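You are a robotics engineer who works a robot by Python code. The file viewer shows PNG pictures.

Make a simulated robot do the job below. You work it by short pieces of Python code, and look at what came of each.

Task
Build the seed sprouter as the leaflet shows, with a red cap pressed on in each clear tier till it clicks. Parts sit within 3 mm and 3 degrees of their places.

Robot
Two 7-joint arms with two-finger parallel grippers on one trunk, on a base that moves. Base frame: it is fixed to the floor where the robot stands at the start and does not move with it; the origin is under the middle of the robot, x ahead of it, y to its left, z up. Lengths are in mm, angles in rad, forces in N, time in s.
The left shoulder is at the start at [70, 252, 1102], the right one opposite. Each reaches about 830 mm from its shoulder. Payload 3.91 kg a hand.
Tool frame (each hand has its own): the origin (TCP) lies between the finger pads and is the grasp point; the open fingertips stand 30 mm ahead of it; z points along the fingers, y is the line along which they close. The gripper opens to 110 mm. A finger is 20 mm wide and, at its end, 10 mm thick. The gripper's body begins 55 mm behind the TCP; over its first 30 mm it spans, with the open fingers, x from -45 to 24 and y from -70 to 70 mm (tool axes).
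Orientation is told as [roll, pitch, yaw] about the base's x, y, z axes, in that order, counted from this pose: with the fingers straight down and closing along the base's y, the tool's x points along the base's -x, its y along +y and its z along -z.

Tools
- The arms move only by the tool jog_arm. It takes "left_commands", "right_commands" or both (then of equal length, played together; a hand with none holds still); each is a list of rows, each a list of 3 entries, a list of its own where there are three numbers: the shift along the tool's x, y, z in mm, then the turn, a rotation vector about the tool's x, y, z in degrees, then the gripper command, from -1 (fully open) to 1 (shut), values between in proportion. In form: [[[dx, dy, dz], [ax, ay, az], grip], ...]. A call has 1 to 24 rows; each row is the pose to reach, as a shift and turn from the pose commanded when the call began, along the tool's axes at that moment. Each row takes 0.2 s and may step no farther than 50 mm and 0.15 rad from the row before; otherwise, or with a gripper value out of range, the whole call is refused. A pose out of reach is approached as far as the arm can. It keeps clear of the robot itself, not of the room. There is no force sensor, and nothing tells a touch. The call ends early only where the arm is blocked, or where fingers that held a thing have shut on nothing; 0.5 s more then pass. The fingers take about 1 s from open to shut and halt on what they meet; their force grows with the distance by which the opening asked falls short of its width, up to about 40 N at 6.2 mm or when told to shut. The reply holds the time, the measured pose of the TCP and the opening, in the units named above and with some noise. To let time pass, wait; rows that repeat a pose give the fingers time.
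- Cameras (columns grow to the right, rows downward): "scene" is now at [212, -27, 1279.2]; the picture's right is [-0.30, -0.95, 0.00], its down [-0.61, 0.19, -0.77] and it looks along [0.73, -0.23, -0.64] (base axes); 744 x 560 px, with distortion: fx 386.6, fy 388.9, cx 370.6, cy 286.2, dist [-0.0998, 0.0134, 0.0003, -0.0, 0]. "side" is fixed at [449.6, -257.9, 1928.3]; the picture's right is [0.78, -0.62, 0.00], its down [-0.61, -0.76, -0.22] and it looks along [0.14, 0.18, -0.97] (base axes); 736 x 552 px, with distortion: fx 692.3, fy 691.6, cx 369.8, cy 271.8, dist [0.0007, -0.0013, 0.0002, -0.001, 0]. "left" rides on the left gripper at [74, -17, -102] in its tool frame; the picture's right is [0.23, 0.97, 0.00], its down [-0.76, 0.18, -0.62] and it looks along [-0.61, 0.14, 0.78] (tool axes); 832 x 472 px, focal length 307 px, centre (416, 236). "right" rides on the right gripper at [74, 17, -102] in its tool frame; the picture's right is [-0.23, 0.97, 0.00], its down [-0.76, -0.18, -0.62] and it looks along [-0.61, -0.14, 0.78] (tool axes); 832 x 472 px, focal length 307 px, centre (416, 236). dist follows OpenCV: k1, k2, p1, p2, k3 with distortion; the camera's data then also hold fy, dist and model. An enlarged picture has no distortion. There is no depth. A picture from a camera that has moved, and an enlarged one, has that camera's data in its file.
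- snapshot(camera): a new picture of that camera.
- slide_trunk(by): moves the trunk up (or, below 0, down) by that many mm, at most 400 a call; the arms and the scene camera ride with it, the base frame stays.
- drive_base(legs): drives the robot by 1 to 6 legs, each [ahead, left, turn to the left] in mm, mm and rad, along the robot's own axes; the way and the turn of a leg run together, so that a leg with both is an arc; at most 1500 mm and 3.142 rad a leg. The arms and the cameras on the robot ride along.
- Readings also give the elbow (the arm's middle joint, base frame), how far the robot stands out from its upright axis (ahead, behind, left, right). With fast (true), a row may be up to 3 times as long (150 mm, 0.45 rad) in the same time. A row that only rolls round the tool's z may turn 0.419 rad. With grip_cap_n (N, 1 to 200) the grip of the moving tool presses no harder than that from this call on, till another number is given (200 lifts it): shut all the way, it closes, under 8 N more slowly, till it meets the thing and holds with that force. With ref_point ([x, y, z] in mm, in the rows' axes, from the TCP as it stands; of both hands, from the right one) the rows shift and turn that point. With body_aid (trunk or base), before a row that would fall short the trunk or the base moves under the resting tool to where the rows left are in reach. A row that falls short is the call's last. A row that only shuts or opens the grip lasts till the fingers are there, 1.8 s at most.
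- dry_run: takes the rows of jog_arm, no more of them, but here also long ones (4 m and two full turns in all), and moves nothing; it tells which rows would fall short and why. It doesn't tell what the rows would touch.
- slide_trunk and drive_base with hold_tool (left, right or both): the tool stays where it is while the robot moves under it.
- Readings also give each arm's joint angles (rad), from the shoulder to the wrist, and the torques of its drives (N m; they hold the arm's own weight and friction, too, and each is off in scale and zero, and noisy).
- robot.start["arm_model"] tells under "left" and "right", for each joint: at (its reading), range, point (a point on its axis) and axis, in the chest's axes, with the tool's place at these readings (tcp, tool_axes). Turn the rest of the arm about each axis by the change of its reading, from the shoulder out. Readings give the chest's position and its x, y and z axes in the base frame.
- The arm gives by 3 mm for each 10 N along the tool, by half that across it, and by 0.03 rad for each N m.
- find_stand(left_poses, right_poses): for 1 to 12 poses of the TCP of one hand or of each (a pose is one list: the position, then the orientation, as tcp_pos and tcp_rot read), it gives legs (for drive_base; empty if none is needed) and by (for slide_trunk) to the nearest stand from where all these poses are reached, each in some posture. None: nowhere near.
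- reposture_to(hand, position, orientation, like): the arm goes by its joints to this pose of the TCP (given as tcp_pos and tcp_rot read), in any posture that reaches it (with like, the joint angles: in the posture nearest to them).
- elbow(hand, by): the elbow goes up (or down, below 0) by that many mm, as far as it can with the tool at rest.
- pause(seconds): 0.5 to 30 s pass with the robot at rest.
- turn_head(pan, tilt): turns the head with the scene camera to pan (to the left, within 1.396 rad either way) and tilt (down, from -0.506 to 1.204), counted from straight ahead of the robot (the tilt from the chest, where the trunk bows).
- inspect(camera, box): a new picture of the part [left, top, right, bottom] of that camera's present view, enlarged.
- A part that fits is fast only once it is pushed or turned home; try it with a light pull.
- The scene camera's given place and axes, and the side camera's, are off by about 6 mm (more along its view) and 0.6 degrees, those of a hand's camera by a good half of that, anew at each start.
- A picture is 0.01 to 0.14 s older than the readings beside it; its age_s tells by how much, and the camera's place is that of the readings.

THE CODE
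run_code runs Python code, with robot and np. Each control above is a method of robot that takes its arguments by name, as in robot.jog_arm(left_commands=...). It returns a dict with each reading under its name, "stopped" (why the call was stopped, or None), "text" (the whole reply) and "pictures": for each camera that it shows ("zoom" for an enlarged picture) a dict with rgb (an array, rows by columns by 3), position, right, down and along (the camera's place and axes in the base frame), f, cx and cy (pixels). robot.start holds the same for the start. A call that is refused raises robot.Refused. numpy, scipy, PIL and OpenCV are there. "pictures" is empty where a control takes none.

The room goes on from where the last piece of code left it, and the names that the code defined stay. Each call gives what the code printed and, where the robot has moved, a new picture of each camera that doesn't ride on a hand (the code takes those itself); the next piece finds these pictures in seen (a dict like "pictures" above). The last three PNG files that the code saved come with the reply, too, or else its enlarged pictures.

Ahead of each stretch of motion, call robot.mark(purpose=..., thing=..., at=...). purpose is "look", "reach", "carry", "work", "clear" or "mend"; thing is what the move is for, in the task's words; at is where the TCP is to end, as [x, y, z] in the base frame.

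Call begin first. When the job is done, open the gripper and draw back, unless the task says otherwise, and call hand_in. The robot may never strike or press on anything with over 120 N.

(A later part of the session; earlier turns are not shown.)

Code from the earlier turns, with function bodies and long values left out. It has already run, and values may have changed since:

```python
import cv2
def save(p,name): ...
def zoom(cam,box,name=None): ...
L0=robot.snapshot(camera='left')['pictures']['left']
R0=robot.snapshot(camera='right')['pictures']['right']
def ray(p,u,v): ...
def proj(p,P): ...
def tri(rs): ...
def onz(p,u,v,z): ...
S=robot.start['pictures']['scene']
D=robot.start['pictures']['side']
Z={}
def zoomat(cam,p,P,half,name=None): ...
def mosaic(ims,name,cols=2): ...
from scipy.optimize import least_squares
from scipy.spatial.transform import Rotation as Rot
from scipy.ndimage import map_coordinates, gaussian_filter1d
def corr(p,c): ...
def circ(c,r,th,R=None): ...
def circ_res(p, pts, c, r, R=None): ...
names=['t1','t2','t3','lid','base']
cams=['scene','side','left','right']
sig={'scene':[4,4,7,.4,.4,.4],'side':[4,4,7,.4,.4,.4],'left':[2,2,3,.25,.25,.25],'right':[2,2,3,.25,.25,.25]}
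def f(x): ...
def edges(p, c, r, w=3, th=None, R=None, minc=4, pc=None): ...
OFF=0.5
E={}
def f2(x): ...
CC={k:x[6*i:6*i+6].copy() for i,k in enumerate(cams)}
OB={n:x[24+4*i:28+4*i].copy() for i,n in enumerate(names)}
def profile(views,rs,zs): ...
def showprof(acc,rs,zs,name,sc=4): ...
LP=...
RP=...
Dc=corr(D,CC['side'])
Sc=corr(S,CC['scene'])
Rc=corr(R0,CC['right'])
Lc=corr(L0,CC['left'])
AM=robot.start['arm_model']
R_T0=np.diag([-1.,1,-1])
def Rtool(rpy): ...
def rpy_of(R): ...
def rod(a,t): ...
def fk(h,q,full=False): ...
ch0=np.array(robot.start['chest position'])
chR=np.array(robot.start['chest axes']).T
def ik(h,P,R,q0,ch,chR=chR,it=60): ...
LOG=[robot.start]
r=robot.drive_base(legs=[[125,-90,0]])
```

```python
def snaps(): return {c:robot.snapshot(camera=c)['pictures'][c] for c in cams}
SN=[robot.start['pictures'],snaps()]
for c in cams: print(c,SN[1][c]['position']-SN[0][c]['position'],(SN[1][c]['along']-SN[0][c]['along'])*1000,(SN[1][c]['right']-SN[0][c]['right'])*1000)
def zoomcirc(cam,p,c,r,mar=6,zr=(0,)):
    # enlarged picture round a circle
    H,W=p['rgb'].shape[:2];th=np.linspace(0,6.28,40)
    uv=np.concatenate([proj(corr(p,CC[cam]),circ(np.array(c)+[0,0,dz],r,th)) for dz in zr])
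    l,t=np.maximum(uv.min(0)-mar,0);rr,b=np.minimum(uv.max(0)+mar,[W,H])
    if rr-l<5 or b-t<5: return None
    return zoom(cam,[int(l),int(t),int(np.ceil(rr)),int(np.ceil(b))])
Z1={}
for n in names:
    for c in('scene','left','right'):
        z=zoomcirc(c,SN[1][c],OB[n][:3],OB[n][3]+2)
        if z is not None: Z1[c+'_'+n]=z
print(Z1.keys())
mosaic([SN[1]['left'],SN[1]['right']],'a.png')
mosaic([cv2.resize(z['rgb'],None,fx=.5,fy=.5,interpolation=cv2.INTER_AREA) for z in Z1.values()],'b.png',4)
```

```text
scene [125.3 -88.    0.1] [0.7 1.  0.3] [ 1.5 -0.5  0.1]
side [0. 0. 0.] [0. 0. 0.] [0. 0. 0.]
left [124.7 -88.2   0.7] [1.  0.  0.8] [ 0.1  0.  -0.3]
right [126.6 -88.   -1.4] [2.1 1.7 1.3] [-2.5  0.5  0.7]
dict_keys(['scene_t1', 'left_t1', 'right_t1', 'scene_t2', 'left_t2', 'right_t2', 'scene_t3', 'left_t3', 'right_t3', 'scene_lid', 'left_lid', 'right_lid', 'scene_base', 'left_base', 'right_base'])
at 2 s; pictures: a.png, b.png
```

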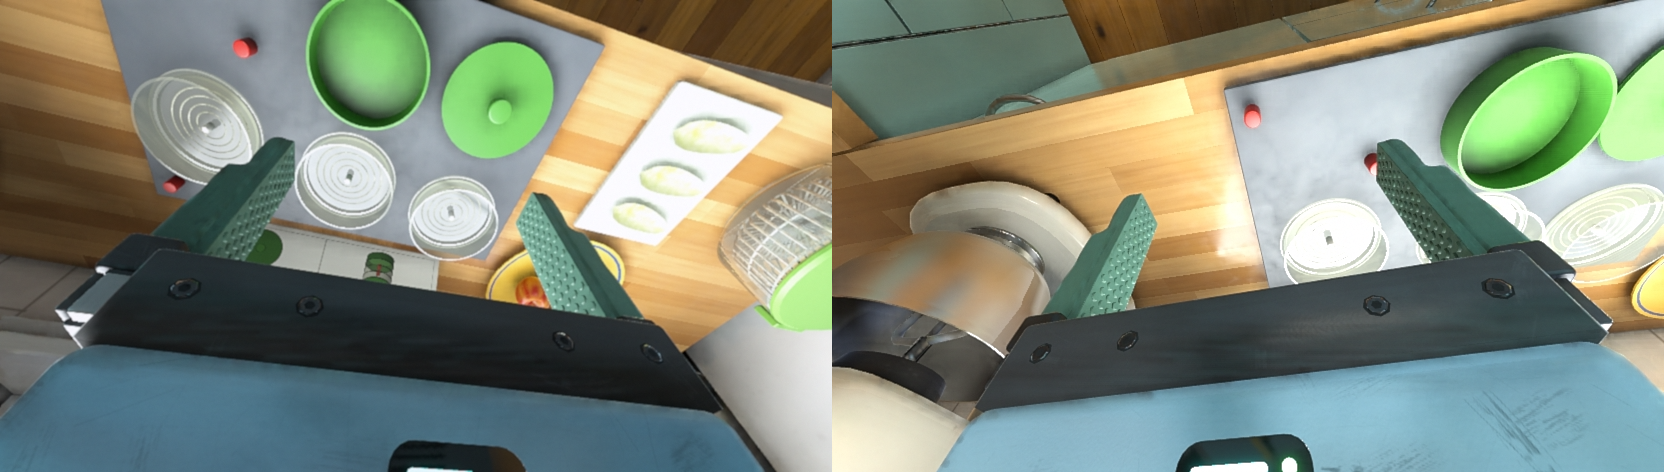

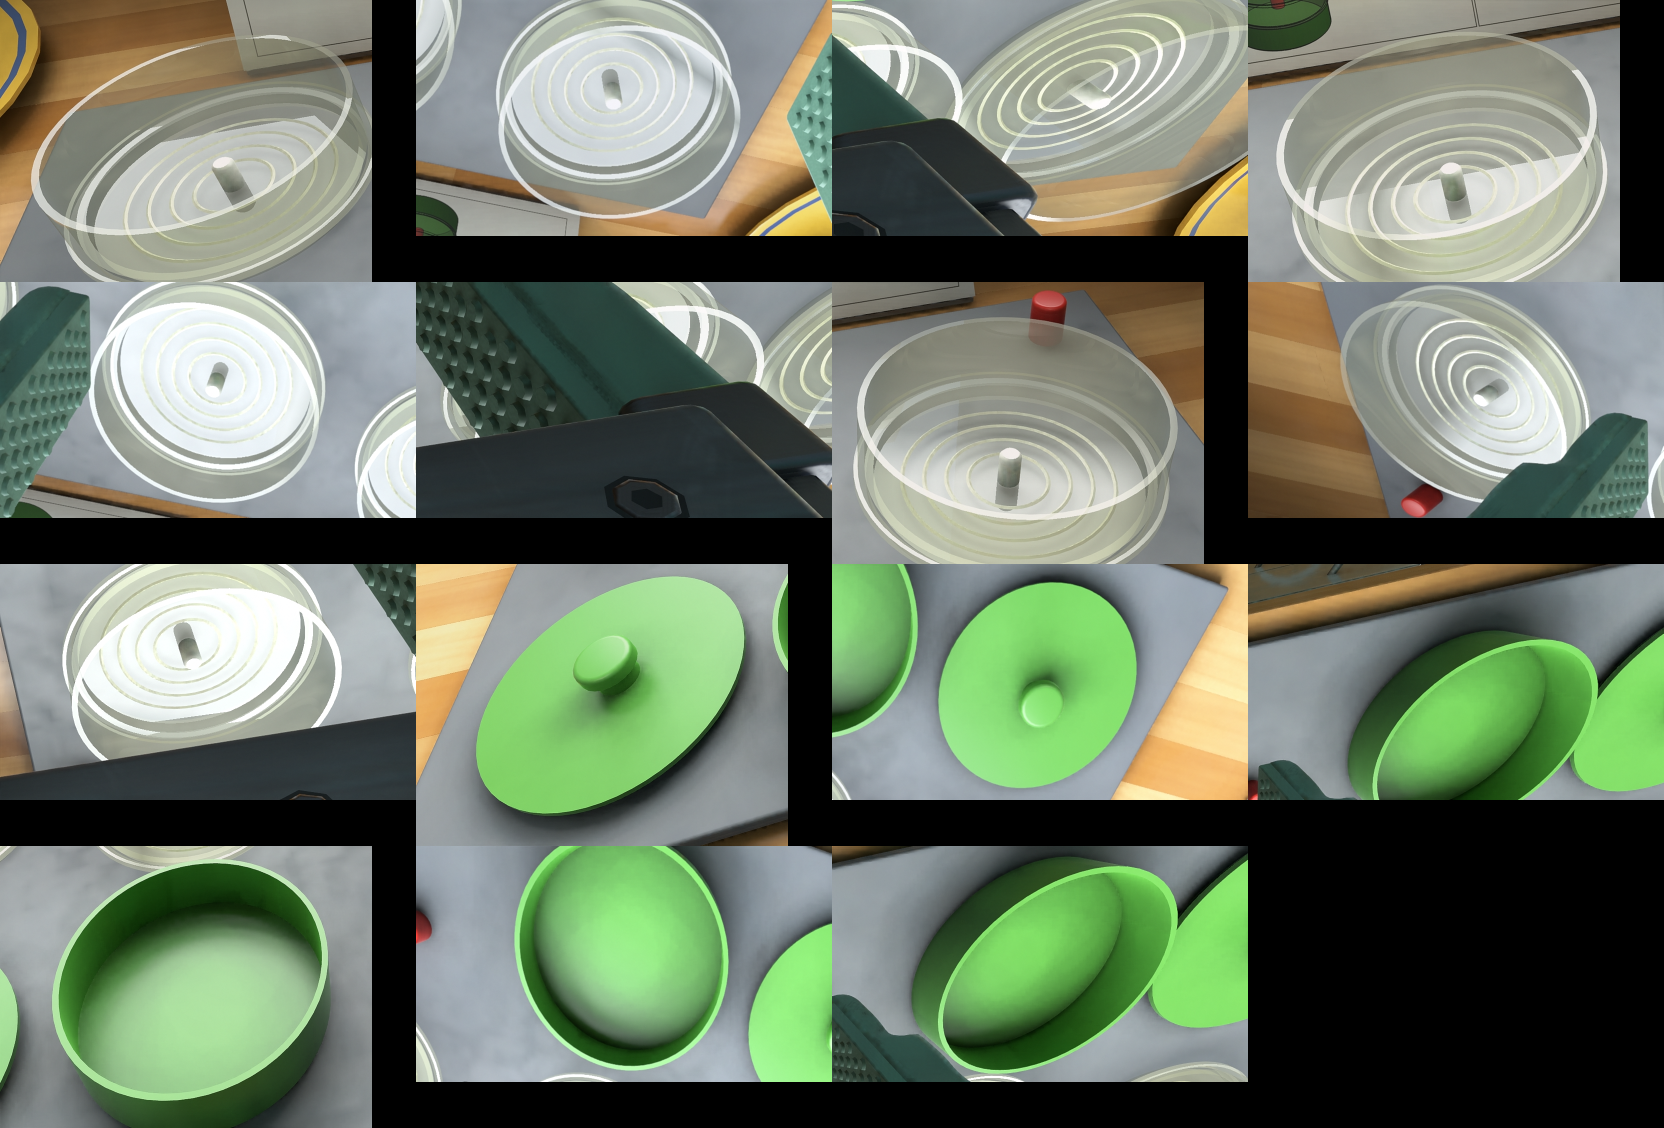

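```python
from scipy.optimize import minimize
def grads(p,s=1.0):
    key='_g%.1f'%s
    g=cv2.GaussianBlur(p['rgb'].astype(np.float32),(0,0),s)
    return cv2.Sobel(g,cv2.CV_32F,1,0)/8,cv2.Sobel(g,cv2.CV_32F,0,1)/8
def align(p,c,circs,R=None,lat=5,dep=8,cap=5):
    # search a shift of the model (list of (r,dz)) that lies best on the picture's edges
    if R is None:R=np.eye(3)
    c=np.array(c,float);gx,gy=grads(p,1.5);H,W=gx.shape[:2]
    d=c-p['position'];dist=np.linalg.norm(d);d/=dist
    e1=np.cross(p['down'],d);e1/=np.linalg.norm(e1);e2=np.cross(d,e1)
    th=np.linspace(0,2*np.pi,72,endpoint=False)
    P=np.concatenate([circ(R@[0,0,dz],r,th,R) for r,dz in circs]);Q=np.concatenate([circ(R@[0,0,dz],r,th+1e-3,R) for r,dz in circs])
    t=proj(p,Q+c)-proj(p,P+c);t/=np.linalg.norm(t,axis=1)[:,None]
    def score(Cs):
        out=[]
        for k in range(0,len(Cs),2000):
            C=Cs[k:k+2000];uv=(proj(p,(C[:,None]+P[None]).reshape(-1,3))-OFF).reshape(len(C),-1,2).astype(np.float32)
            a=cv2.remap(gx,uv[...,0],uv[...,1],cv2.INTER_LINEAR);b=cv2.remap(gy,uv[...,0],uv[...,1],cv2.INTER_LINEAR)
            v=np.linalg.norm(a*t[None,:,1,None]-b*t[None,:,0,None],axis=2)
            out.append((cap*np.tanh(v/cap/2)).mean(1))
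        return np.concatenate(out)
    for la,ls,de,ds in((lat,0.4,dep,1.0),(0.6,0.1,1.5,0.25)):
        A,B,Cc=np.meshgrid(np.arange(-la,la+1e-6,ls),np.arange(-la,la+1e-6,ls),np.arange(-de,de+1e-6,ds))
        Cs=c+A.reshape(-1,1)*e1+B.reshape(-1,1)*e2+Cc.reshape(-1,1)*d
        sc=score(Cs);c=Cs[np.argmax(sc)]
    return c,sc.max()
SC=67.04/68
MOD={'t':[(68,0),(65,0)],'base':[(68,0),(65,0)],'lid':[(70,0)]}
def model(n): return MOD['t' if n[0]=='t' else n[:4] if n[0]=='b' else 'lid']
def rob(e,s=0.5): return np.sign(e)*np.sqrt(np.log1p((e/s)**2))
def extract(p,n,c,R=None,lat=5,dep=8,extra=[]):
    # p corrected; returns [(r,dz,points)], centre from this one picture
    if R is None:R=np.eye(3)
    m=model(n);ms=[(r*SC,dz*SC) for r,dz in m+([(70,-34),(61,-34)] if n[0]=='t' else [])]
    c1,sc=align(p,c,ms,R,lat,dep)
    for it in range(2):
        ee=[(r,dz,edges(p,c1+R@[0,0,dz*SC],r*SC,w=2.5,R=R,minc=3)) for r,dz in m+extra]
        ee=[e for e in ee if len(e[2])>5]
        fr=lambda c:np.concatenate([circ_res(p,pts,c+R@[0,0,dz*SC],r*SC,R) for r,dz,pts in ee])
        c1=least_squares(fr,c1,loss='cauchy',f_scale=0.5).x
    e=fr(c1)
    return ee,c1,(len(e),round(float(np.median(np.abs(e))),2))
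OBS=[]  # (stop, cam, object, picture, edge sets)
for k in E:
    cam,n=k.split('_')
    if k=='right_base': continue
    ee,c1,st=extract(corr(Z[k],CC[cam]),n,OB[n][:3],lat=1,dep=3);OBS.append((0,cam,n,Z[k],ee));print(0,k,c1-OB[n][:3],st)
for k in Z1:
    cam,n=k.split('_')
    if k in('right_t2','right_lid','right_t1'): continue
    ee,c1,st=extract(corr(Z1[k],CC[cam]),n,OB[n][:3]);OBS.append((1,cam,n,Z1[k],ee));print(1,k,c1-OB[n][:3],st)
```

```text
0 scene_t1 [ 0.09 -0.01 -0.05] (350, 0.09)
0 scene_t2 [ 0.34 -0.03 -0.18] (356, 0.09)
0 scene_t3 [ 0.09 -0.05 -0.07] (350, 0.09)
0 scene_lid [-0.02 -0.    0.02] (180, 0.09)
0 scene_base [ 0.02 -0.01 -0.04] (360, 0.18)
0 side_t1 [ 0.16  0.21 -0.54] (358, 0.12)
0 side_t2 [ 0.16  0.06 -0.61] (356, 0.12)
0 side_t3 [ 0.19 -0.02 -0.72] (356, 0.15)
0 side_lid [-0.04 -0.09  0.31] (180, 0.08)
0 side_base [ 0.06  0.08 -0.5 ] (359, 0.14)
0 left_lid [-0.21 -0.05  0.44] (180, 0.06)
0 left_base [ 0.15 -0.1  -0.27] (313, 0.33)
0 left_t1 [ 0.22 -0.09 -0.16] (210, 0.14)
0 left_t3 [ 0.23 -0.26 -0.29] (219, 0.16)
0 right_lid [-0.01  0.04 -0.02] (122, 0.07)
0 left_t2 [-0.13 -0.   -0.11] (169, 0.33)
1 scene_t1 [ 2.01 -0.96 -0.11] (357, 0.11)
1 left_t1 [ 2.11 -1.88  0.69] (354, 0.22)
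1 scene_t2 [ 2.06 -1.1  -0.08] (354, 0.17)
1 left_t2 [ 1.79 -1.9   0.61] (351, 0.28)
1 scene_t3 [ 1.93 -1.04 -0.08] (359, 0.1)
1 left_t3 [ 1.48 -1.88  0.47] (283, 0.22)
1 right_t3 [ 3.05 -0.67 -0.63] (225, 0.27)
1 scene_lid [ 1.87 -1.06 -0.02] (180, 0.07)
1 left_lid [ 1.95 -1.74  1.21] (180, 0.07)
1 scene_base [ 2.   -1.01 -0.15] (358, 0.17)
1 left_base [ 1.78 -1.56  0.5 ] (307, 0.34)
1 right_base [ 3.08 -0.71 -0.89] (360, 0.2)
at 2 s; pictures: none, as the robot has not moved
```

```python
def camR(p):
    R=np.array([p['right'],p['down'],p['along']],float).T;U,_,Vt=np.linalg.svd(R);return U@Vt
def mount(h):
    s=1 if h=='left' else -1
    al=np.array([-0.6068,0.1417*s,0.7821]);ri=np.array([0.2274*s,0.9738,0]);al/=np.linalg.norm(al);ri-=al*(ri@al);ri/=np.linalg.norm(ri)
    return np.array([74.1,-17.3*s,-101.8]),np.c_[ri,np.cross(al,ri),al]
def toolpose(h,r,p):
    # mean of the TCP reading and the pose that the hand camera's data imply
    t,Rm=mount(h);R1=Rtool(r[h+'_tcp_rot']);R2=camR(p)@Rm.T
    R=Rot.from_matrix([R1,R2]).mean().as_matrix()
    return (np.array(r[h+'_tcp_pos'])+p['position']-R@t)/2,R
STOP=[(LOG[0],SN[0]),(LOG[1],SN[1])]
def setpose(p,pos,R):
    q=dict(p);q['position']=pos;q['right'],q['down'],q['along']=R.T;return q
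_tp={}
def TP(k,h):
    if (k,h) not in _tp:_tp[k,h]=toolpose(h,STOP[k][0],STOP[k][1][h])
    return _tp[k,h]
def campose(k,cam,C,d=np.zeros(6)):
    if cam in('left','right'):
        P,R=TP(k,cam);P=P+d[:3];R=Rot.from_rotvec(np.radians(d[3:])).as_matrix()@R
        t,Rm=mount(cam);pos=P+R@t;Rc=R@Rm
    else:
        p=STOP[k][1][cam];pos=p['position']+d[:3];Rc=Rot.from_rotvec(np.radians(d[3:])).as_matrix()@camR(p)
    return pos+Rc@C[:3],Rc@Rot.from_rotvec(np.radians(C[3:])).as_matrix()
SHOT={}
def cp(k,cam,p): return setpose(p,*campose(k,cam,CC[cam],SHOT.get((k,cam),np.zeros(6))))
EXTRA=[]
def BA(fixscale=None):
    global SC
    shots=sorted({(k,c) for k,c,_,_,_ in OBS if c!='side'});objs=sorted({o[2] for o in OBS})
    x0=np.r_[np.concatenate([CC[c] for c in cams]),SC*100,np.concatenate([OB[n][:3] for n in objs]),np.concatenate([SHOT.get(s,np.zeros(6)) for s in shots])]
    no=25+3*len(objs)
    def un(x): return {c:x[6*i:6*i+6] for i,c in enumerate(cams)},x[24]/100,{n:x[25+3*i:28+3*i] for i,n in enumerate(objs)},{s:x[no+6*i:no+6*i+6] for i,s in enumerate(shots)}
    def f(x):
        C,sc,O,Sh=un(x);res=[C[c]/sig[c] for c in cams]
        res+=[Sh[s]/([.3,.3,.3,.02,.02,.02] if s[1]=='scene' else [.5,.5,.5,.045,.045,.045]) for s in shots]
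        if fixscale: res.append([(sc-fixscale)*3000])
        pc={}
        for k,cam,n,p,ee in OBS:
            if (k,cam) not in pc: pc[k,cam]=campose(k,cam,C[cam],Sh.get((k,cam),np.zeros(6)))
            q=setpose(p,*pc[k,cam])
            for r,dz,pts in ee: res.append(rob(circ_res(q,pts[::3],O[n]+[0,0,dz*sc],r*sc))*0.5)
        res.append(np.array([O['t1'][2]-O['t2'][2],O['t3'][2]-O['t2'][2]])*20)
        for g in EXTRA: res.append(g(C,sc,O,Sh))
        return np.concatenate(res)
    s=least_squares(f,x0,max_nfev=25);C,SC,O,Sh=un(s.x);sd=un(np.sqrt(np.diag(np.linalg.inv(s.jac.T@s.jac))))
    for c in cams: CC[c]=C[c].copy();print(c,C[c],'+-',sd[0][c])
    print('scale',round(SC,4),round(sd[1],4),'cost',s.cost)
    for n in objs: OB[n][:3]=O[n];print(n,O[n],'+-',sd[2][n])
    for k in shots: SHOT[k]=Sh[k].copy();print(k,Sh[k])
import time;t=time.time();BA();print(time.time()-t)
```

```text
scene [ 0.   -3.41 -7.35  0.41 -0.43  0.27] +- [1.36 1.4  1.87 0.02 0.08 0.06]
side [-2.78 -1.85 -7.69  0.22  0.24 -0.32] +- [1.63 1.47 2.17 0.04 0.05 0.1 ]
left [ 2.41  0.52  3.88 -0.07  0.19  0.13] +- [1.36 1.34 1.9  0.04 0.07 0.08]
right [-3.36 -0.29  1.45 -0.03  0.02  0.05] +- [1.37 1.35 1.92 0.06 0.08 0.09]
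scale 0.9994 0.0022 cost 87.21348422055078
base [560.96 -90.72 963.03] +- [1.6  1.34 1.91]
lid [571.55  71.78 935.23] +- [1.65 1.42 1.94]
t1 [746.59  66.41 969.09] +- [1.79 1.51 1.91]
t2 [ 718.86 -102.43  969.1 ] +- [1.72 1.42 1.91]
t3 [ 685.16 -291.43  969.08] +- [1.7  1.43 1.91]
(0, 'left') [ 0.12 -0.23  0.09  0.01 -0.   -0.03]
(0, 'right') [ 0.31  0.1   0.18  0.01 -0.01 -0.01]
(0, 'scene') [ 0.05  0.01 -0.03  0.   -0.   -0.  ]
(1, 'left') [-0.06  0.4  -0.16 -0.    0.    0.03]
(1, 'right') [-0.35 -0.31 -0.22 -0.    0.01  0.01]
(1, 'scene') [-0.05 -0.02  0.05 -0.    0.    0.  ]
3.8842334747314453
at 2 s; pictures: none, as the robot has not moved
```

```python
F={}
F['left_a']=zoom('left',[205,120,345,200]);F['left_b']=zoom('left',[470,175,610,255])
F['right_a']=zoom('right',[225,175,365,255]);F['right_b']=zoom('right',[490,120,630,200])
mosaic([F[k] for k in('left_a','left_b','right_a','right_b')],'a.png')
F['scene_l']=zoom('scene',[160,75,284,168]);F['scene_r']=zoom('scene',[540,220,664,313])
F['side_l']=zoom('side',[295,190,419,283]);F['side_r']=zoom('side',[345,410,469,503])
mosaic([F[k] for k in('scene_l','scene_r','side_l','side_r')],'b.png')
```

```text
at 2 s; pictures: a.png, b.png
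```

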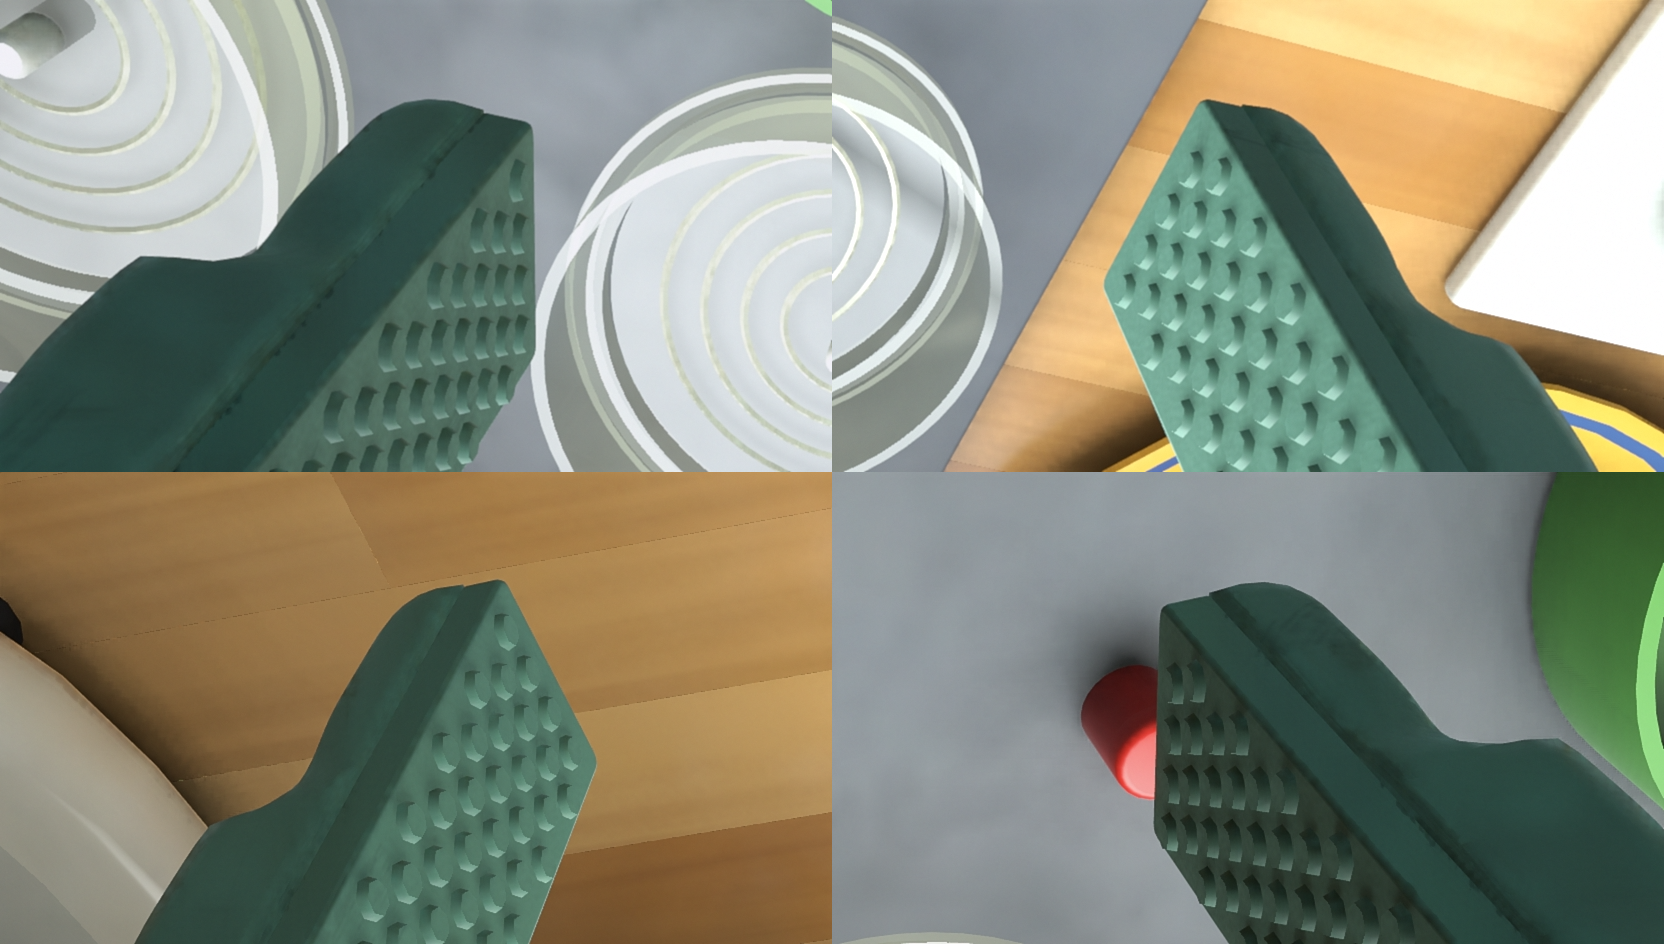

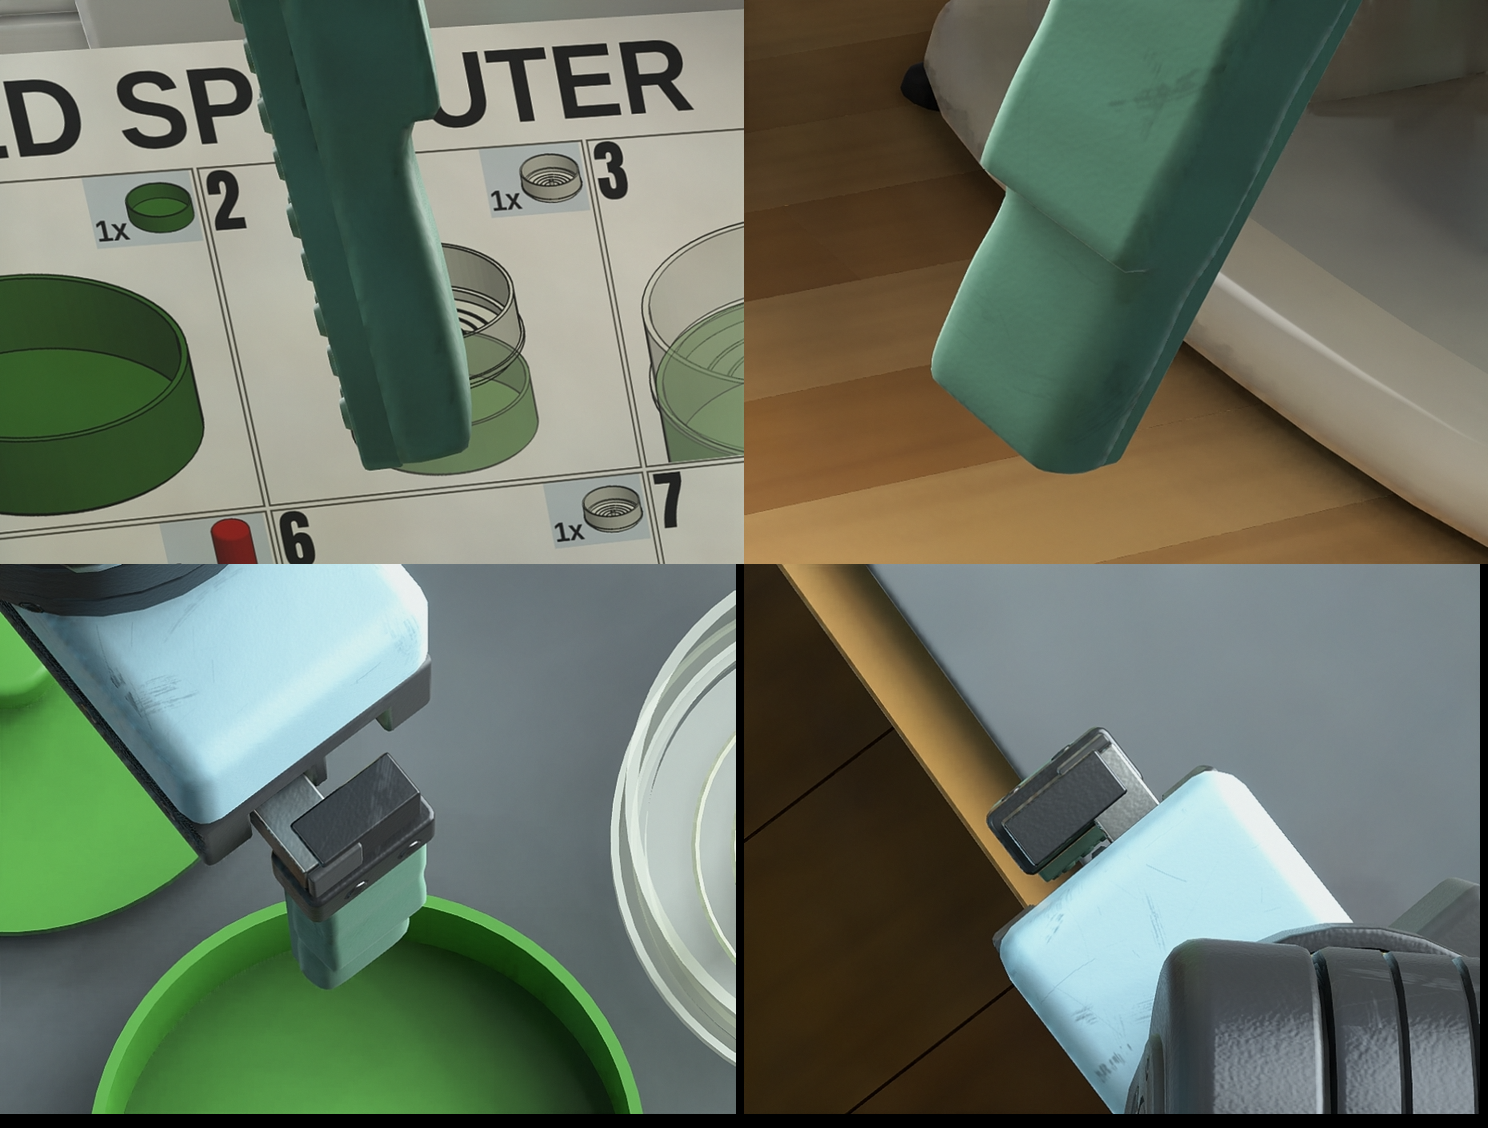

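```python
PADOBS=[('left_a','left','left',1,-1,(532,123)),('left_a','left','left',-1,-1,(535,354)),('left_b','left','left',1,1,(370,99)),('left_b','left','left',-1,1,(271,286)),
('right_a','right','right',1,-1,(503,107)),('right_a','right','right',-1,-1,(597,290)),('right_b','right','right',1,1,(329,133)),('right_b','right','right',-1,1,(322,358)),
('scene_l','scene','left',1,-1,(364,470)),('scene_r','scene','right',1,1,(375,462))]
OB['pad']=np.array([10,55.4,30.])
OBS.append((1,'side','pad',D,[]))
def gpad(C,sc,O,Sh):
    a=O['pad'];res=[(a-[10,55.5,30])/[.5,.4,.4]]
    for k,cam,h,sx,sy,uv in PADOBS:
        P,R=TP(1,h);d=Sh[1,h];P=P+d[:3];R=Rot.from_rotvec(np.radians(d[3:])).as_matrix()@R
        q=setpose(F[k],*campose(1,cam,C[cam],Sh[1,cam]))
        res.append((proj(q,P+R@(a*[sx,sy,1]))[0]-uv)/1.5)
    return np.concatenate(res)
EXTRA[:]=[gpad]
print(gpad(CC,1,OB,SHOT))
BA(1.0);print(gpad(CC,1,OB,SHOT))
SC=1.0
# caps: silhouette fit
def redmask(p):
    im=p['rgb'].astype(float);return (im[...,0]-np.maximum(im[...,1],im[...,2]))/(im[...,0]+25), (im[...,1]-im[...,2])/(im[...,0]+25)
CAP=dict(r=9.,h=24.,b=2.)
def capsil(p,c,R=None,r=None,h=None,b=None):
    # c = centre of the cap's foot; returns convex outline
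    r=r or CAP['r'];h=h or CAP['h'];b=b or CAP['b']
    if R is None:R=np.eye(3)
    th=np.linspace(0,2*np.pi,96,endpoint=False)
    cs=[(r,0)]+[(r-b+b*np.cos(a),h-b+b*np.sin(a)) for a in np.linspace(0,np.pi/2,6)]
    uv=np.concatenate([proj(p,circ(np.array(c)+R@[0,0,z],rr,th,R)) for rr,z in cs])
    from scipy.spatial import ConvexHull
    H=ConvexHull(uv);return uv[H.vertices],H.equations
def capres(p,pts,c,R=None,**k):
    _,eq=capsil(p,c,R,**k);return (pts@eq[:,:2].T+eq[:,2]).max(1)
def capedges(p,c,R=None,w=6,n=120):
    v,_=capsil(p,c,R);v=np.r_[v,v[:1]];s=np.r_[0,np.cumsum(np.linalg.norm(np.diff(v,axis=0),axis=1))]
    ss=np.linspace(0,s[-1],n,endpoint=False);f=lambda t:np.c_[np.interp(t%s[-1],s,v[:,0]),np.interp(t%s[-1],s,v[:,1])]
    a=f(ss);t=f(ss+1)-f(ss-1);t/=np.linalg.norm(t,axis=1)[:,None];nn=np.c_[t[:,1],-t[:,0]]
    if ((a-a.mean(0))*nn).sum()<0: nn=-nn
    im=p['rgb'].astype(float);H,W=im.shape[:2];ch=im[...,0]-im[...,1];u=np.arange(-w-2,w+2.01,.25);out=[]
    for A,N,T in zip(a,nn,t):
        if not(w+4<A[0]<W-w-4 and w+4<A[1]<H-w-4): continue
        pr=sum(map_coordinates(ch,(A+u[:,None]*N+k*T-OFF)[:,::-1].T,order=1) for k in(-1,0,1))/3
        g=-gaussian_filter1d(pr,3,order=1)*4;i=8+np.argmax(g[8:-8])
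        if g[i]<5 or i in(8,len(g)-9): continue
        out.append(A+u[i]*N)
    return np.array(out).reshape(-1,2)
ZM=OB['base'][2]-40
CP=dict(capA=np.array([577.,-233.5,ZM]),capB=np.array([491.5,-360.5,ZM]),capC=np.array([784,-356,ZM]))
def overlay(p,curves=[],pts=[]):
    im=np.ascontiguousarray(p['rgb']).copy()
    for c in curves: cv2.polylines(im,[np.round((c-OFF)*16).astype(np.int32)],True,(0,255,255),1,cv2.LINE_AA,4)
    for P in pts:
        for q in P: cv2.circle(im,tuple(np.round((q-OFF)*16).astype(int).tolist()),16,(255,255,0),-1,cv2.LINE_AA,4)
    return im
CV={}
for n in CP:
    CV[n]=[cp(0,c,Z[c+'_'+n]) for c in cams if c+'_'+n in Z]
    for c in('scene','left','right'):
        if (c,n) in(('left','capB'),('right','capA'),('right','capC')): continue
        CV[n].append(cp(1,c,zoomat(c,cp(1,c,SN[1][c]),CP[n]+[0,0,12],70)))
ims=[]
for n in CP:
    for w in(14,5,3):
        ee=[capedges(p,CP[n],w=w) for p in CV[n]]
        s=least_squares(lambda x:np.concatenate([capres(p,e,x[:3],r=x[3],h=x[4],b=x[5]) for p,e in zip(CV[n],ee)]+[[(x[5]-2)*1]]),np.r_[CP[n],9,24,2],loss='cauchy',f_scale=.7);CP[n]=s.x[:3]
    print(n,s.x,np.median(np.abs(s.fun)))
    for p,e in zip(CV[n],ee):
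        im=overlay(p,[capsil(p,CP[n])[0]]);u,v=proj(p,CP[n]+[0,0,12])[0].astype(int);im=np.pad(im,((130,130),(130,130),(0,0)));ims.append(im[v:v+260,u:u+260])
mosaic(ims,'a.png',6)
```

```text
[  0.    -0.25   0.   -20.48   3.92 -18.72   8.12 -24.28   1.71 -25.19   4.44  -5.72   7.51  -3.06  10.28 -17.48  11.06 -15.96  15.22  15.51  -5.55
   5.27  -6.35]
scene [ 1.65 -4.67 -6.07  0.41 -0.44  0.27] +- [0.4  0.47 0.47 0.02 0.04 0.03]
side [-0.53 -1.04 -8.29  0.22  0.24 -0.32] +- [0.85 0.75 0.58 0.04 0.05 0.05]
left [-0.31  1.    4.13 -0.08  0.19  0.11] +- [0.14 0.27 0.36 0.04 0.04 0.04]
right [-4.49  0.86  2.32 -0.05 -0.01  0.07] +- [0.16 0.29 0.36 0.05 0.05 0.04]
scale 0.9999 0.0003 cost 92.83269075912722
base [562.3  -92.81 963.03] +- [0.31 0.29 0.51]
lid [572.9   69.76 935.21] +- [0.34 0.3  0.51]
pad [ 9.67 55.79 30.03] +- [0.05 0.07 0.39]
t1 [748.    64.4  969.09] +- [0.35 0.36 0.51]
t2 [ 720.28 -104.52  969.1 ] +- [0.32 0.34 0.51]
t3 [ 686.57 -293.61  969.08] +- [0.35 0.33 0.51]
(0, 'left') [ 0.14  0.18  0.1   0.02  0.   -0.04]
(0, 'right') [ 0.23 -0.12  0.07  0.   -0.01 -0.01]
(0, 'scene') [ 0.03  0.02 -0.03  0.   -0.   -0.  ]
(1, 'left') [-0.01  0.82 -0.17  0.01 -0.    0.02]
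(1, 'right') [-0.37 -0.87 -0.13 -0.01  0.01  0.02]
(1, 'scene') [-0.02 -0.03  0.06 -0.    0.    0.  ]
[-0.66  0.73  0.08 -0.08  0.36 -0.12  0.07  0.22  0.13 -0.45 -1.01 -0.2  -0.13  0.36 -0.27 -0.05 -0.31  0.23  0.77  0.01 -0.33 -0.04  0.07]
capA [ 578.59 -235.64  923.05    8.95   24.32    2.29] 0.24863042787137601
capB [ 493.05 -362.55  923.09    8.99   24.48    3.  ] 0.22742796381794506
capC [ 787.99 -358.1   923.22    8.91   23.98    1.98] 0.123016339641012
at 2 s; pictures: a.png
```

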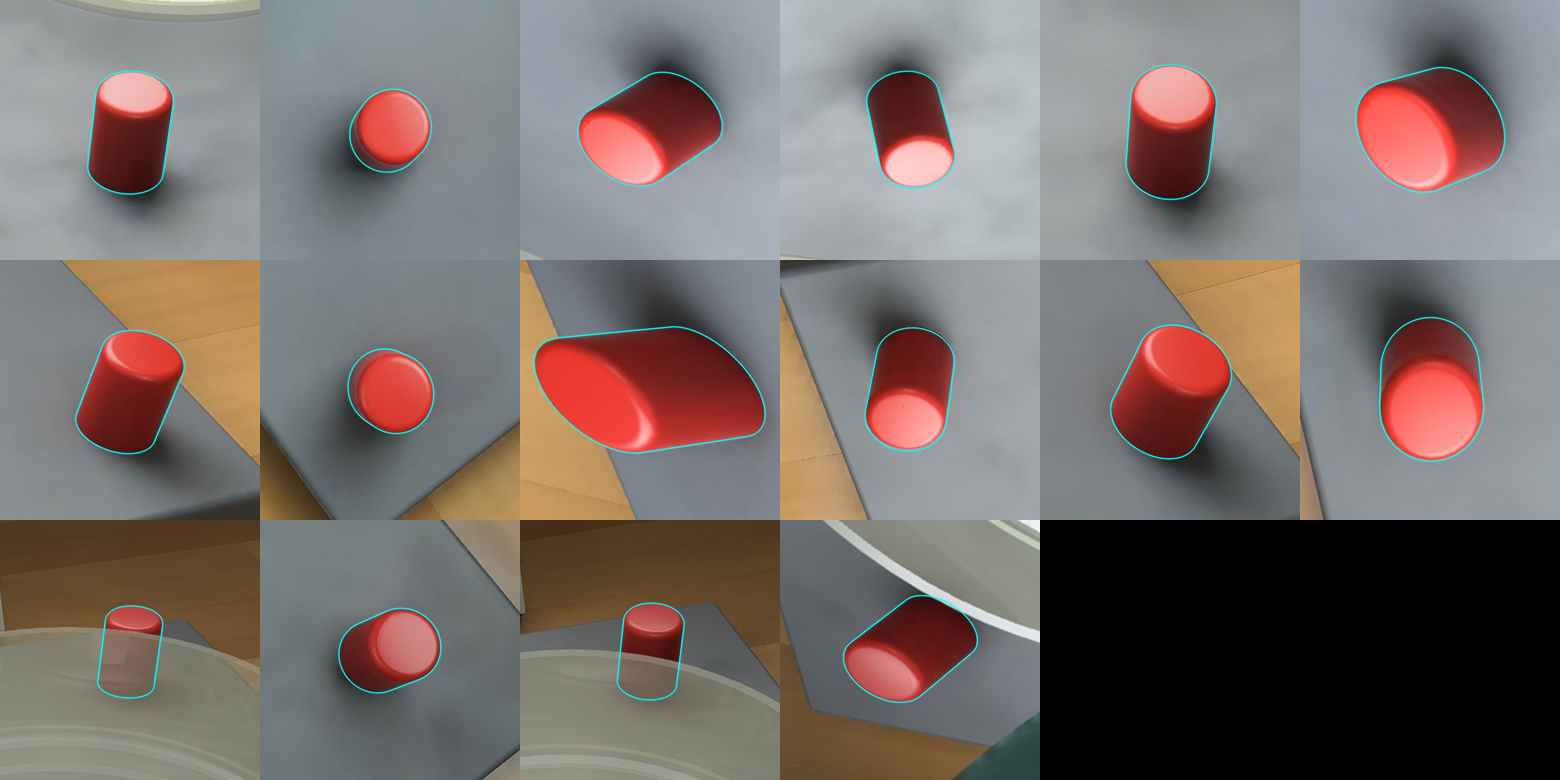

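```python
CAP.update(r=9.,h=24.,b=2.)
def best(k,h):
    P,R=TP(k,h);d=SHOT.get((k,h),np.zeros(6));return P+d[:3],Rot.from_rotvec(np.radians(d[3:])).as_matrix()@R
CMD={h:dict(P=best(1,h)[0],R=Rtool([0,0,0.0015]),w=110.) for h in('left','right')}
def g_of(w): return float(np.clip(1-w/55.,-1,1))
def plan(h,way,R=None,w=None,vmax=42,vend=6,v0=12,acc=14,rad=35,wspan=(0,0.7),rspan=(0,0.8),nmin=1):
    # way: points after the present one; corners are rounded; returns list of (P,R,w)
    c=CMD[h];pts=[c['P']]+[np.array(p,float) for p in way];R=c['R'] if R is None else R;w=c['w'] if w is None else w
    rads=rad if hasattr(rad,'__len__') else [rad]*len(pts)
    path=[pts[0]]
    for i in range(1,len(pts)-1):
        a,b,d=pts[i-1],pts[i],pts[i+1];la,ld=np.linalg.norm(b-a),np.linalg.norm(d-b)
        A=b+(a-b)/la*min(rads[i-1],la*(0.9 if i==1 else .5));Dd=b+(d-b)/ld*min(rads[i-1],ld*(0.9 if i==len(pts)-2 else .5))
        path+=[(1-t)**2*A+2*t*(1-t)*b+t*t*Dd for t in np.linspace(0,1,12)]
    path=np.array(path+[pts[-1]]);s=np.r_[0,np.cumsum(np.linalg.norm(np.diff(path,axis=0),axis=1))];L=max(s[-1],1e-6)
    rv=Rot.from_matrix(c['R'].T@R).as_rotvec();ang=np.linalg.norm(rv)
    ss=np.linspace(0,L,400);v=np.minimum(vmax,np.minimum(np.sqrt(v0**2+2*acc*ss),np.sqrt(vend**2+2*acc*0.6*(L-ss))))
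    T=np.r_[0,np.cumsum(np.diff(ss)/(0.5*(v[1:]+v[:-1])))]
    n=int(max(nmin,np.ceil(T[-1]),np.ceil(ang*1.5/0.14/(rspan[1]-rspan[0]))))
    sm=lambda t,sp:(lambda u:u*u*(3-2*u))(np.clip((t-sp[0])/(sp[1]-sp[0]),0,1))
    out=[]
    for t in np.arange(1,n+1)/n:
        si=np.interp(t*T[-1],T,ss)
        out.append((np.array([np.interp(si,s,path[:,j]) for j in range(3)]),c['R']@Rot.from_rotvec(rv*sm(t,rspan)).as_matrix(),c['w']+(w-c['w'])*np.clip((t-wspan[0])/(wspan[1]-wspan[0]),0,1)))
    return out
def rows(h,pl):
    c=CMD[h];return [[(c['R'].T@(P-c['P'])).round(3).tolist(),np.degrees(Rot.from_matrix(c['R'].T@R).as_rotvec()).round(4).tolist(),g_of(w)] for P,R,w in pl]
def args(pls):
    n=max(len(p) for p in pls.values());return {h+'_commands':rows(h,p+[p[-1]]*(n-len(p))) for h,p in pls.items()}
def dry(**pls): print('dry',[len(p) for p in pls.values()],robot.dry_run(**args(pls))['text'])
def record(r,hs=('left','right')):
    LOG.append(r);STOP.append((r,snaps()));k=len(STOP)-1
    print('stop',k,'t',r['clock'],'stopped:',r['stopped'],'chest',r['chest position'])
    extra=[l for l in r['text'].split('\n') if l.split(':')[0] not in r]
    if extra: print(extra)
    for h in hs:
        P,R=TP(k,h);print(' ',h,P,'deg',np.degrees(rpy_of(R)),'minus cmd',P-CMD[h]['P'],'w',r[h+'_grip_width'],'\n    q',r[h+'_joint angles'],'tau',r[h+'_joint torques'])
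    return k
def go(cap=None,**pls):
    kw=args(pls)
    if cap: kw['grip_cap_n']=cap
    r=robot.jog_arm(**kw)
    for h,p in pls.items(): CMD[h]=dict(P=p[-1][0].copy(),R=p[-1][1].copy(),w=p[-1][2])
    return record(r,pls.keys())
def hold(h,w=None,n=1):
    c=CMD[h];return [(c['P'],c['R'],c['w'] if w is None else w)]*n
G=OB['t2'][:3]+[0,66.1,4]
pl=plan('left',[G+[0,0,95],G],R=Rtool([0,0,0]),w=22,rad=50)
d=robot.dry_run(**args(dict(left=pl)));print(len(pl),d['text'],d.keys())
```

```text
11 every row is in reach dict_keys(['stopped', 'text', 'every row is in reach', 'pictures'])
at 2 s; pictures: scene, side
```

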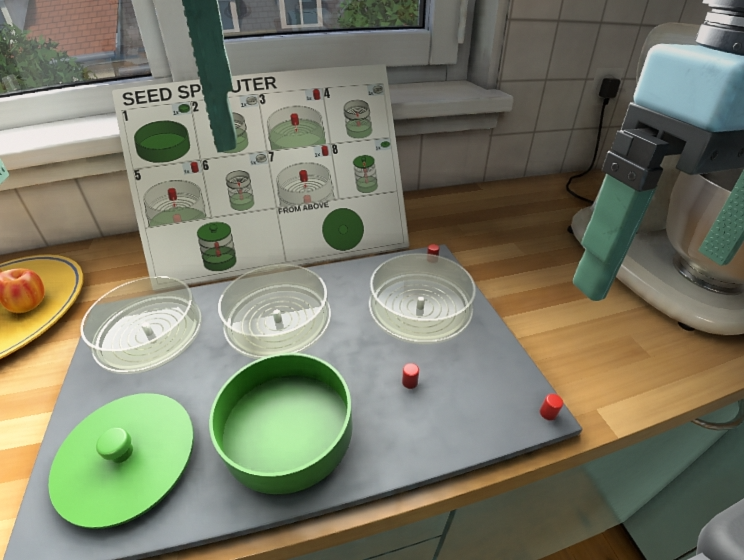

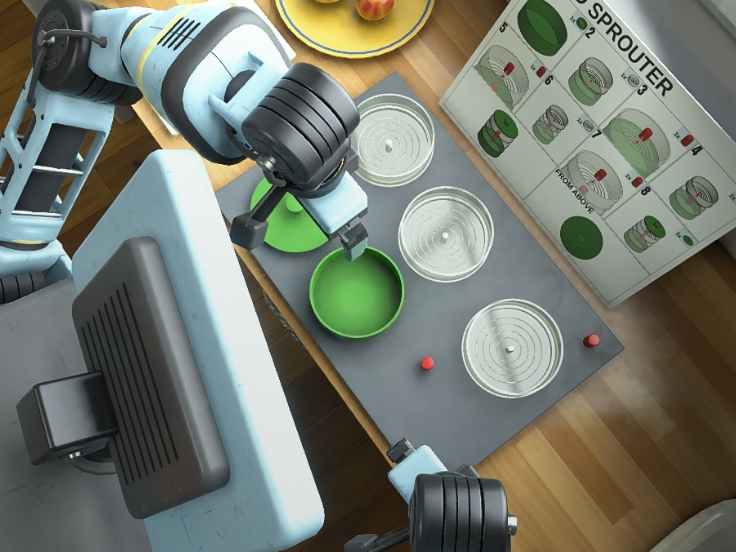

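```python
robot.mark(purpose='reach',thing='first clear tier',at=G.round(1).tolist())
k=go(left=plan('left',[G+[0,0,100],G+[0,0,40]],R=Rtool([0,0,0]),w=22,rad=50,vend=10))
p=cp(k,'left',STOP[k][1]['left'])
th=np.linspace(0,2*np.pi,100)
save(overlay(p,[proj(p,circ(OB['t2'][:3],68,th))]),'a.png')
z=zoomcirc('left',STOP[k][1]['left'],OB['t2'][:3],70)
ee,c1,st=extract(cp(k,'left',z),'t2',OB['t2'][:3]);print(c1-OB['t2'][:3],st);OBS.append((k,'left','t2',z,ee))
print('tier centre from TCP',c1-TP(k,'left')[0])
save(overlay(z,[],[e[2] for e in ee]),'b.png')
```

```text
stop 2 t 4.4 stopped: None chest [178.7, -88.7, 1112.0]
  left [ 722.02  -38.89 1010.84] deg [-0.14 -0.1   0.14] minus cmd [ 1.74 -0.46 -2.25] w 22.5 
    q [2.306, 0.182, -1.625, 1.14, -1.37, 1.644, -2.182] tau [18.92, -0.15, 5.78, 0.34, -0.2, -0.22, 0.24]
[ 4.86 -4.76  4.82] (76, 0.75)
tier centre from TCP [  3.12 -70.4  -36.93]
at 4 s; pictures: scene, side, a.png, b.png
```

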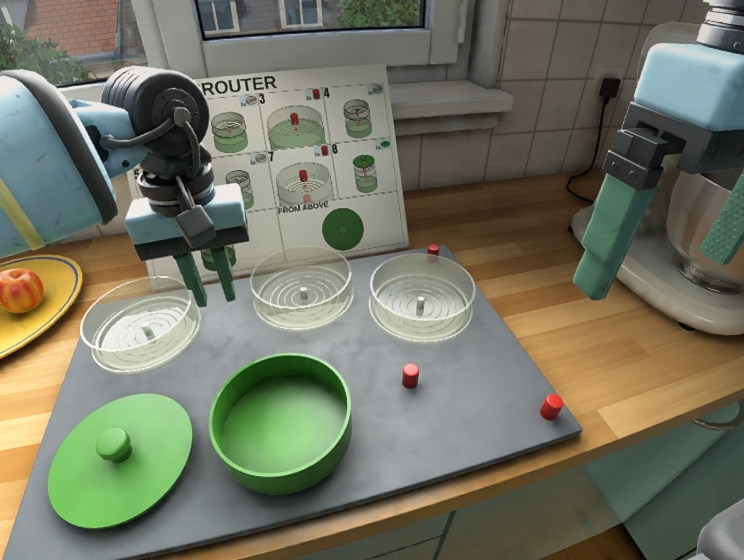

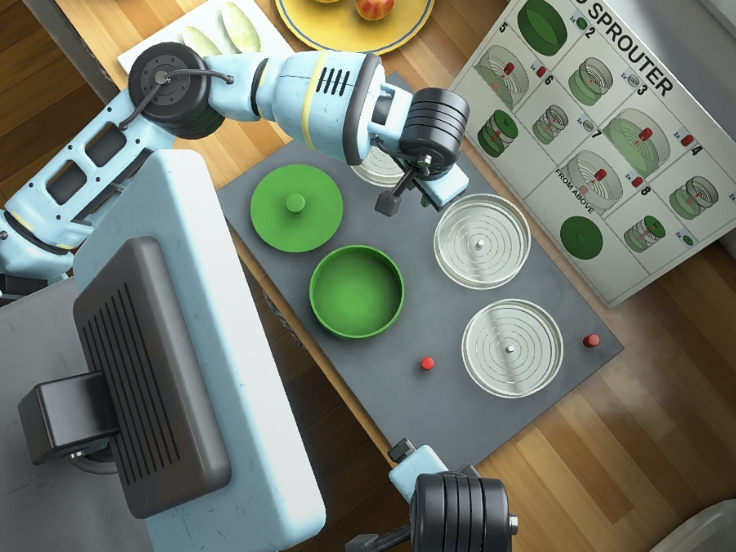

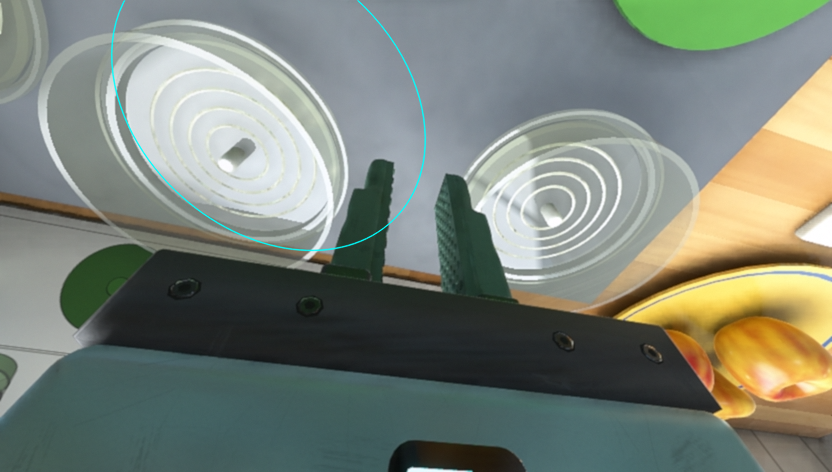

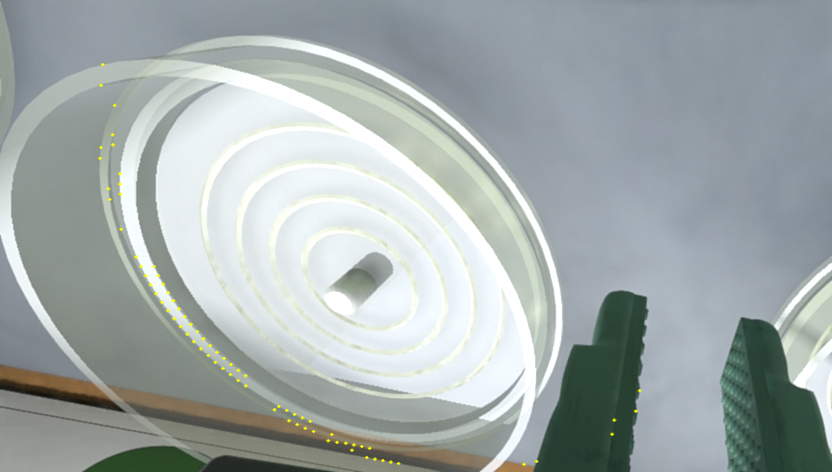

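```python
OBS.pop()
def locate(k,n,c,use=('scene','side'),lat=4,dep=5,R=None,keep=None,quiet=False):
    out={}
    for cam in use:
        z=zoomcirc(cam,STOP[k][1][cam],c,72)
        if z is None: continue
        try: ee,c1,st=extract(cp(k,cam,z),n,c,R=R,lat=lat,dep=dep)
        except Exception as e: print(n,cam,'failed');continue
        out[cam]=(z,ee,c1)
        if not quiet: print(n,cam,c1,'d',c1-c,st)
        if keep: OBS.append((k,cam,keep,z,ee))
    return out
c=onz(cp(k,'side',STOP[k][1]['side']),480,243,943);c[2]=969.1;print(c)
o=locate(k,'t2',c,('scene','side','left'),keep='t2b');OB['t2b']=o['scene'][2].copy()
locate(k,'t1',OB['t1'][:3],('scene','left'),keep='t1');locate(k,'t3',OB['t3'][:3],keep='t3');locate(k,'base',OB['base'][:3],keep='base');locate(k,'lid',OB['lid'][:3],keep='lid')
mosaic([overlay(z,[],[e[2] for e in ee]) for z,ee,_ in o.values()],'a.png')
```

```text
[ 753.36 -145.88  969.1 ]
t2 scene [ 755.39 -146.08  968.94] d [ 2.02 -0.2  -0.16] (354, 0.1)
t2 side [ 755.51 -146.12  968.77] d [ 2.14 -0.25 -0.33] (355, 0.12)
t2 left [ 755.48 -146.12  968.46] d [ 2.12 -0.24 -0.64] (285, 0.22)
t1 scene [748.1   64.54 968.89] d [ 0.1   0.15 -0.2 ] (349, 0.12)
t1 left [748.18  64.41 968.41] d [ 0.17  0.01 -0.68] (239, 0.22)
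t3 scene [ 686.69 -293.59  968.86] d [ 0.13  0.01 -0.22] (360, 0.1)
t3 side [ 686.64 -293.65  968.77] d [ 0.07 -0.04 -0.31] (352, 0.14)
base scene [562.33 -92.73 962.82] d [ 0.02  0.08 -0.21] (360, 0.15)
base side [562.32 -92.75 962.63] d [ 0.01  0.07 -0.4 ] (359, 0.14)
lid scene [572.88  69.87 935.01] d [-0.02  0.11 -0.2 ] (180, 0.07)
lid side [572.93  69.73 935.33] d [ 0.04 -0.02  0.12] (180, 0.09)
at 4 s; pictures: a.png
```

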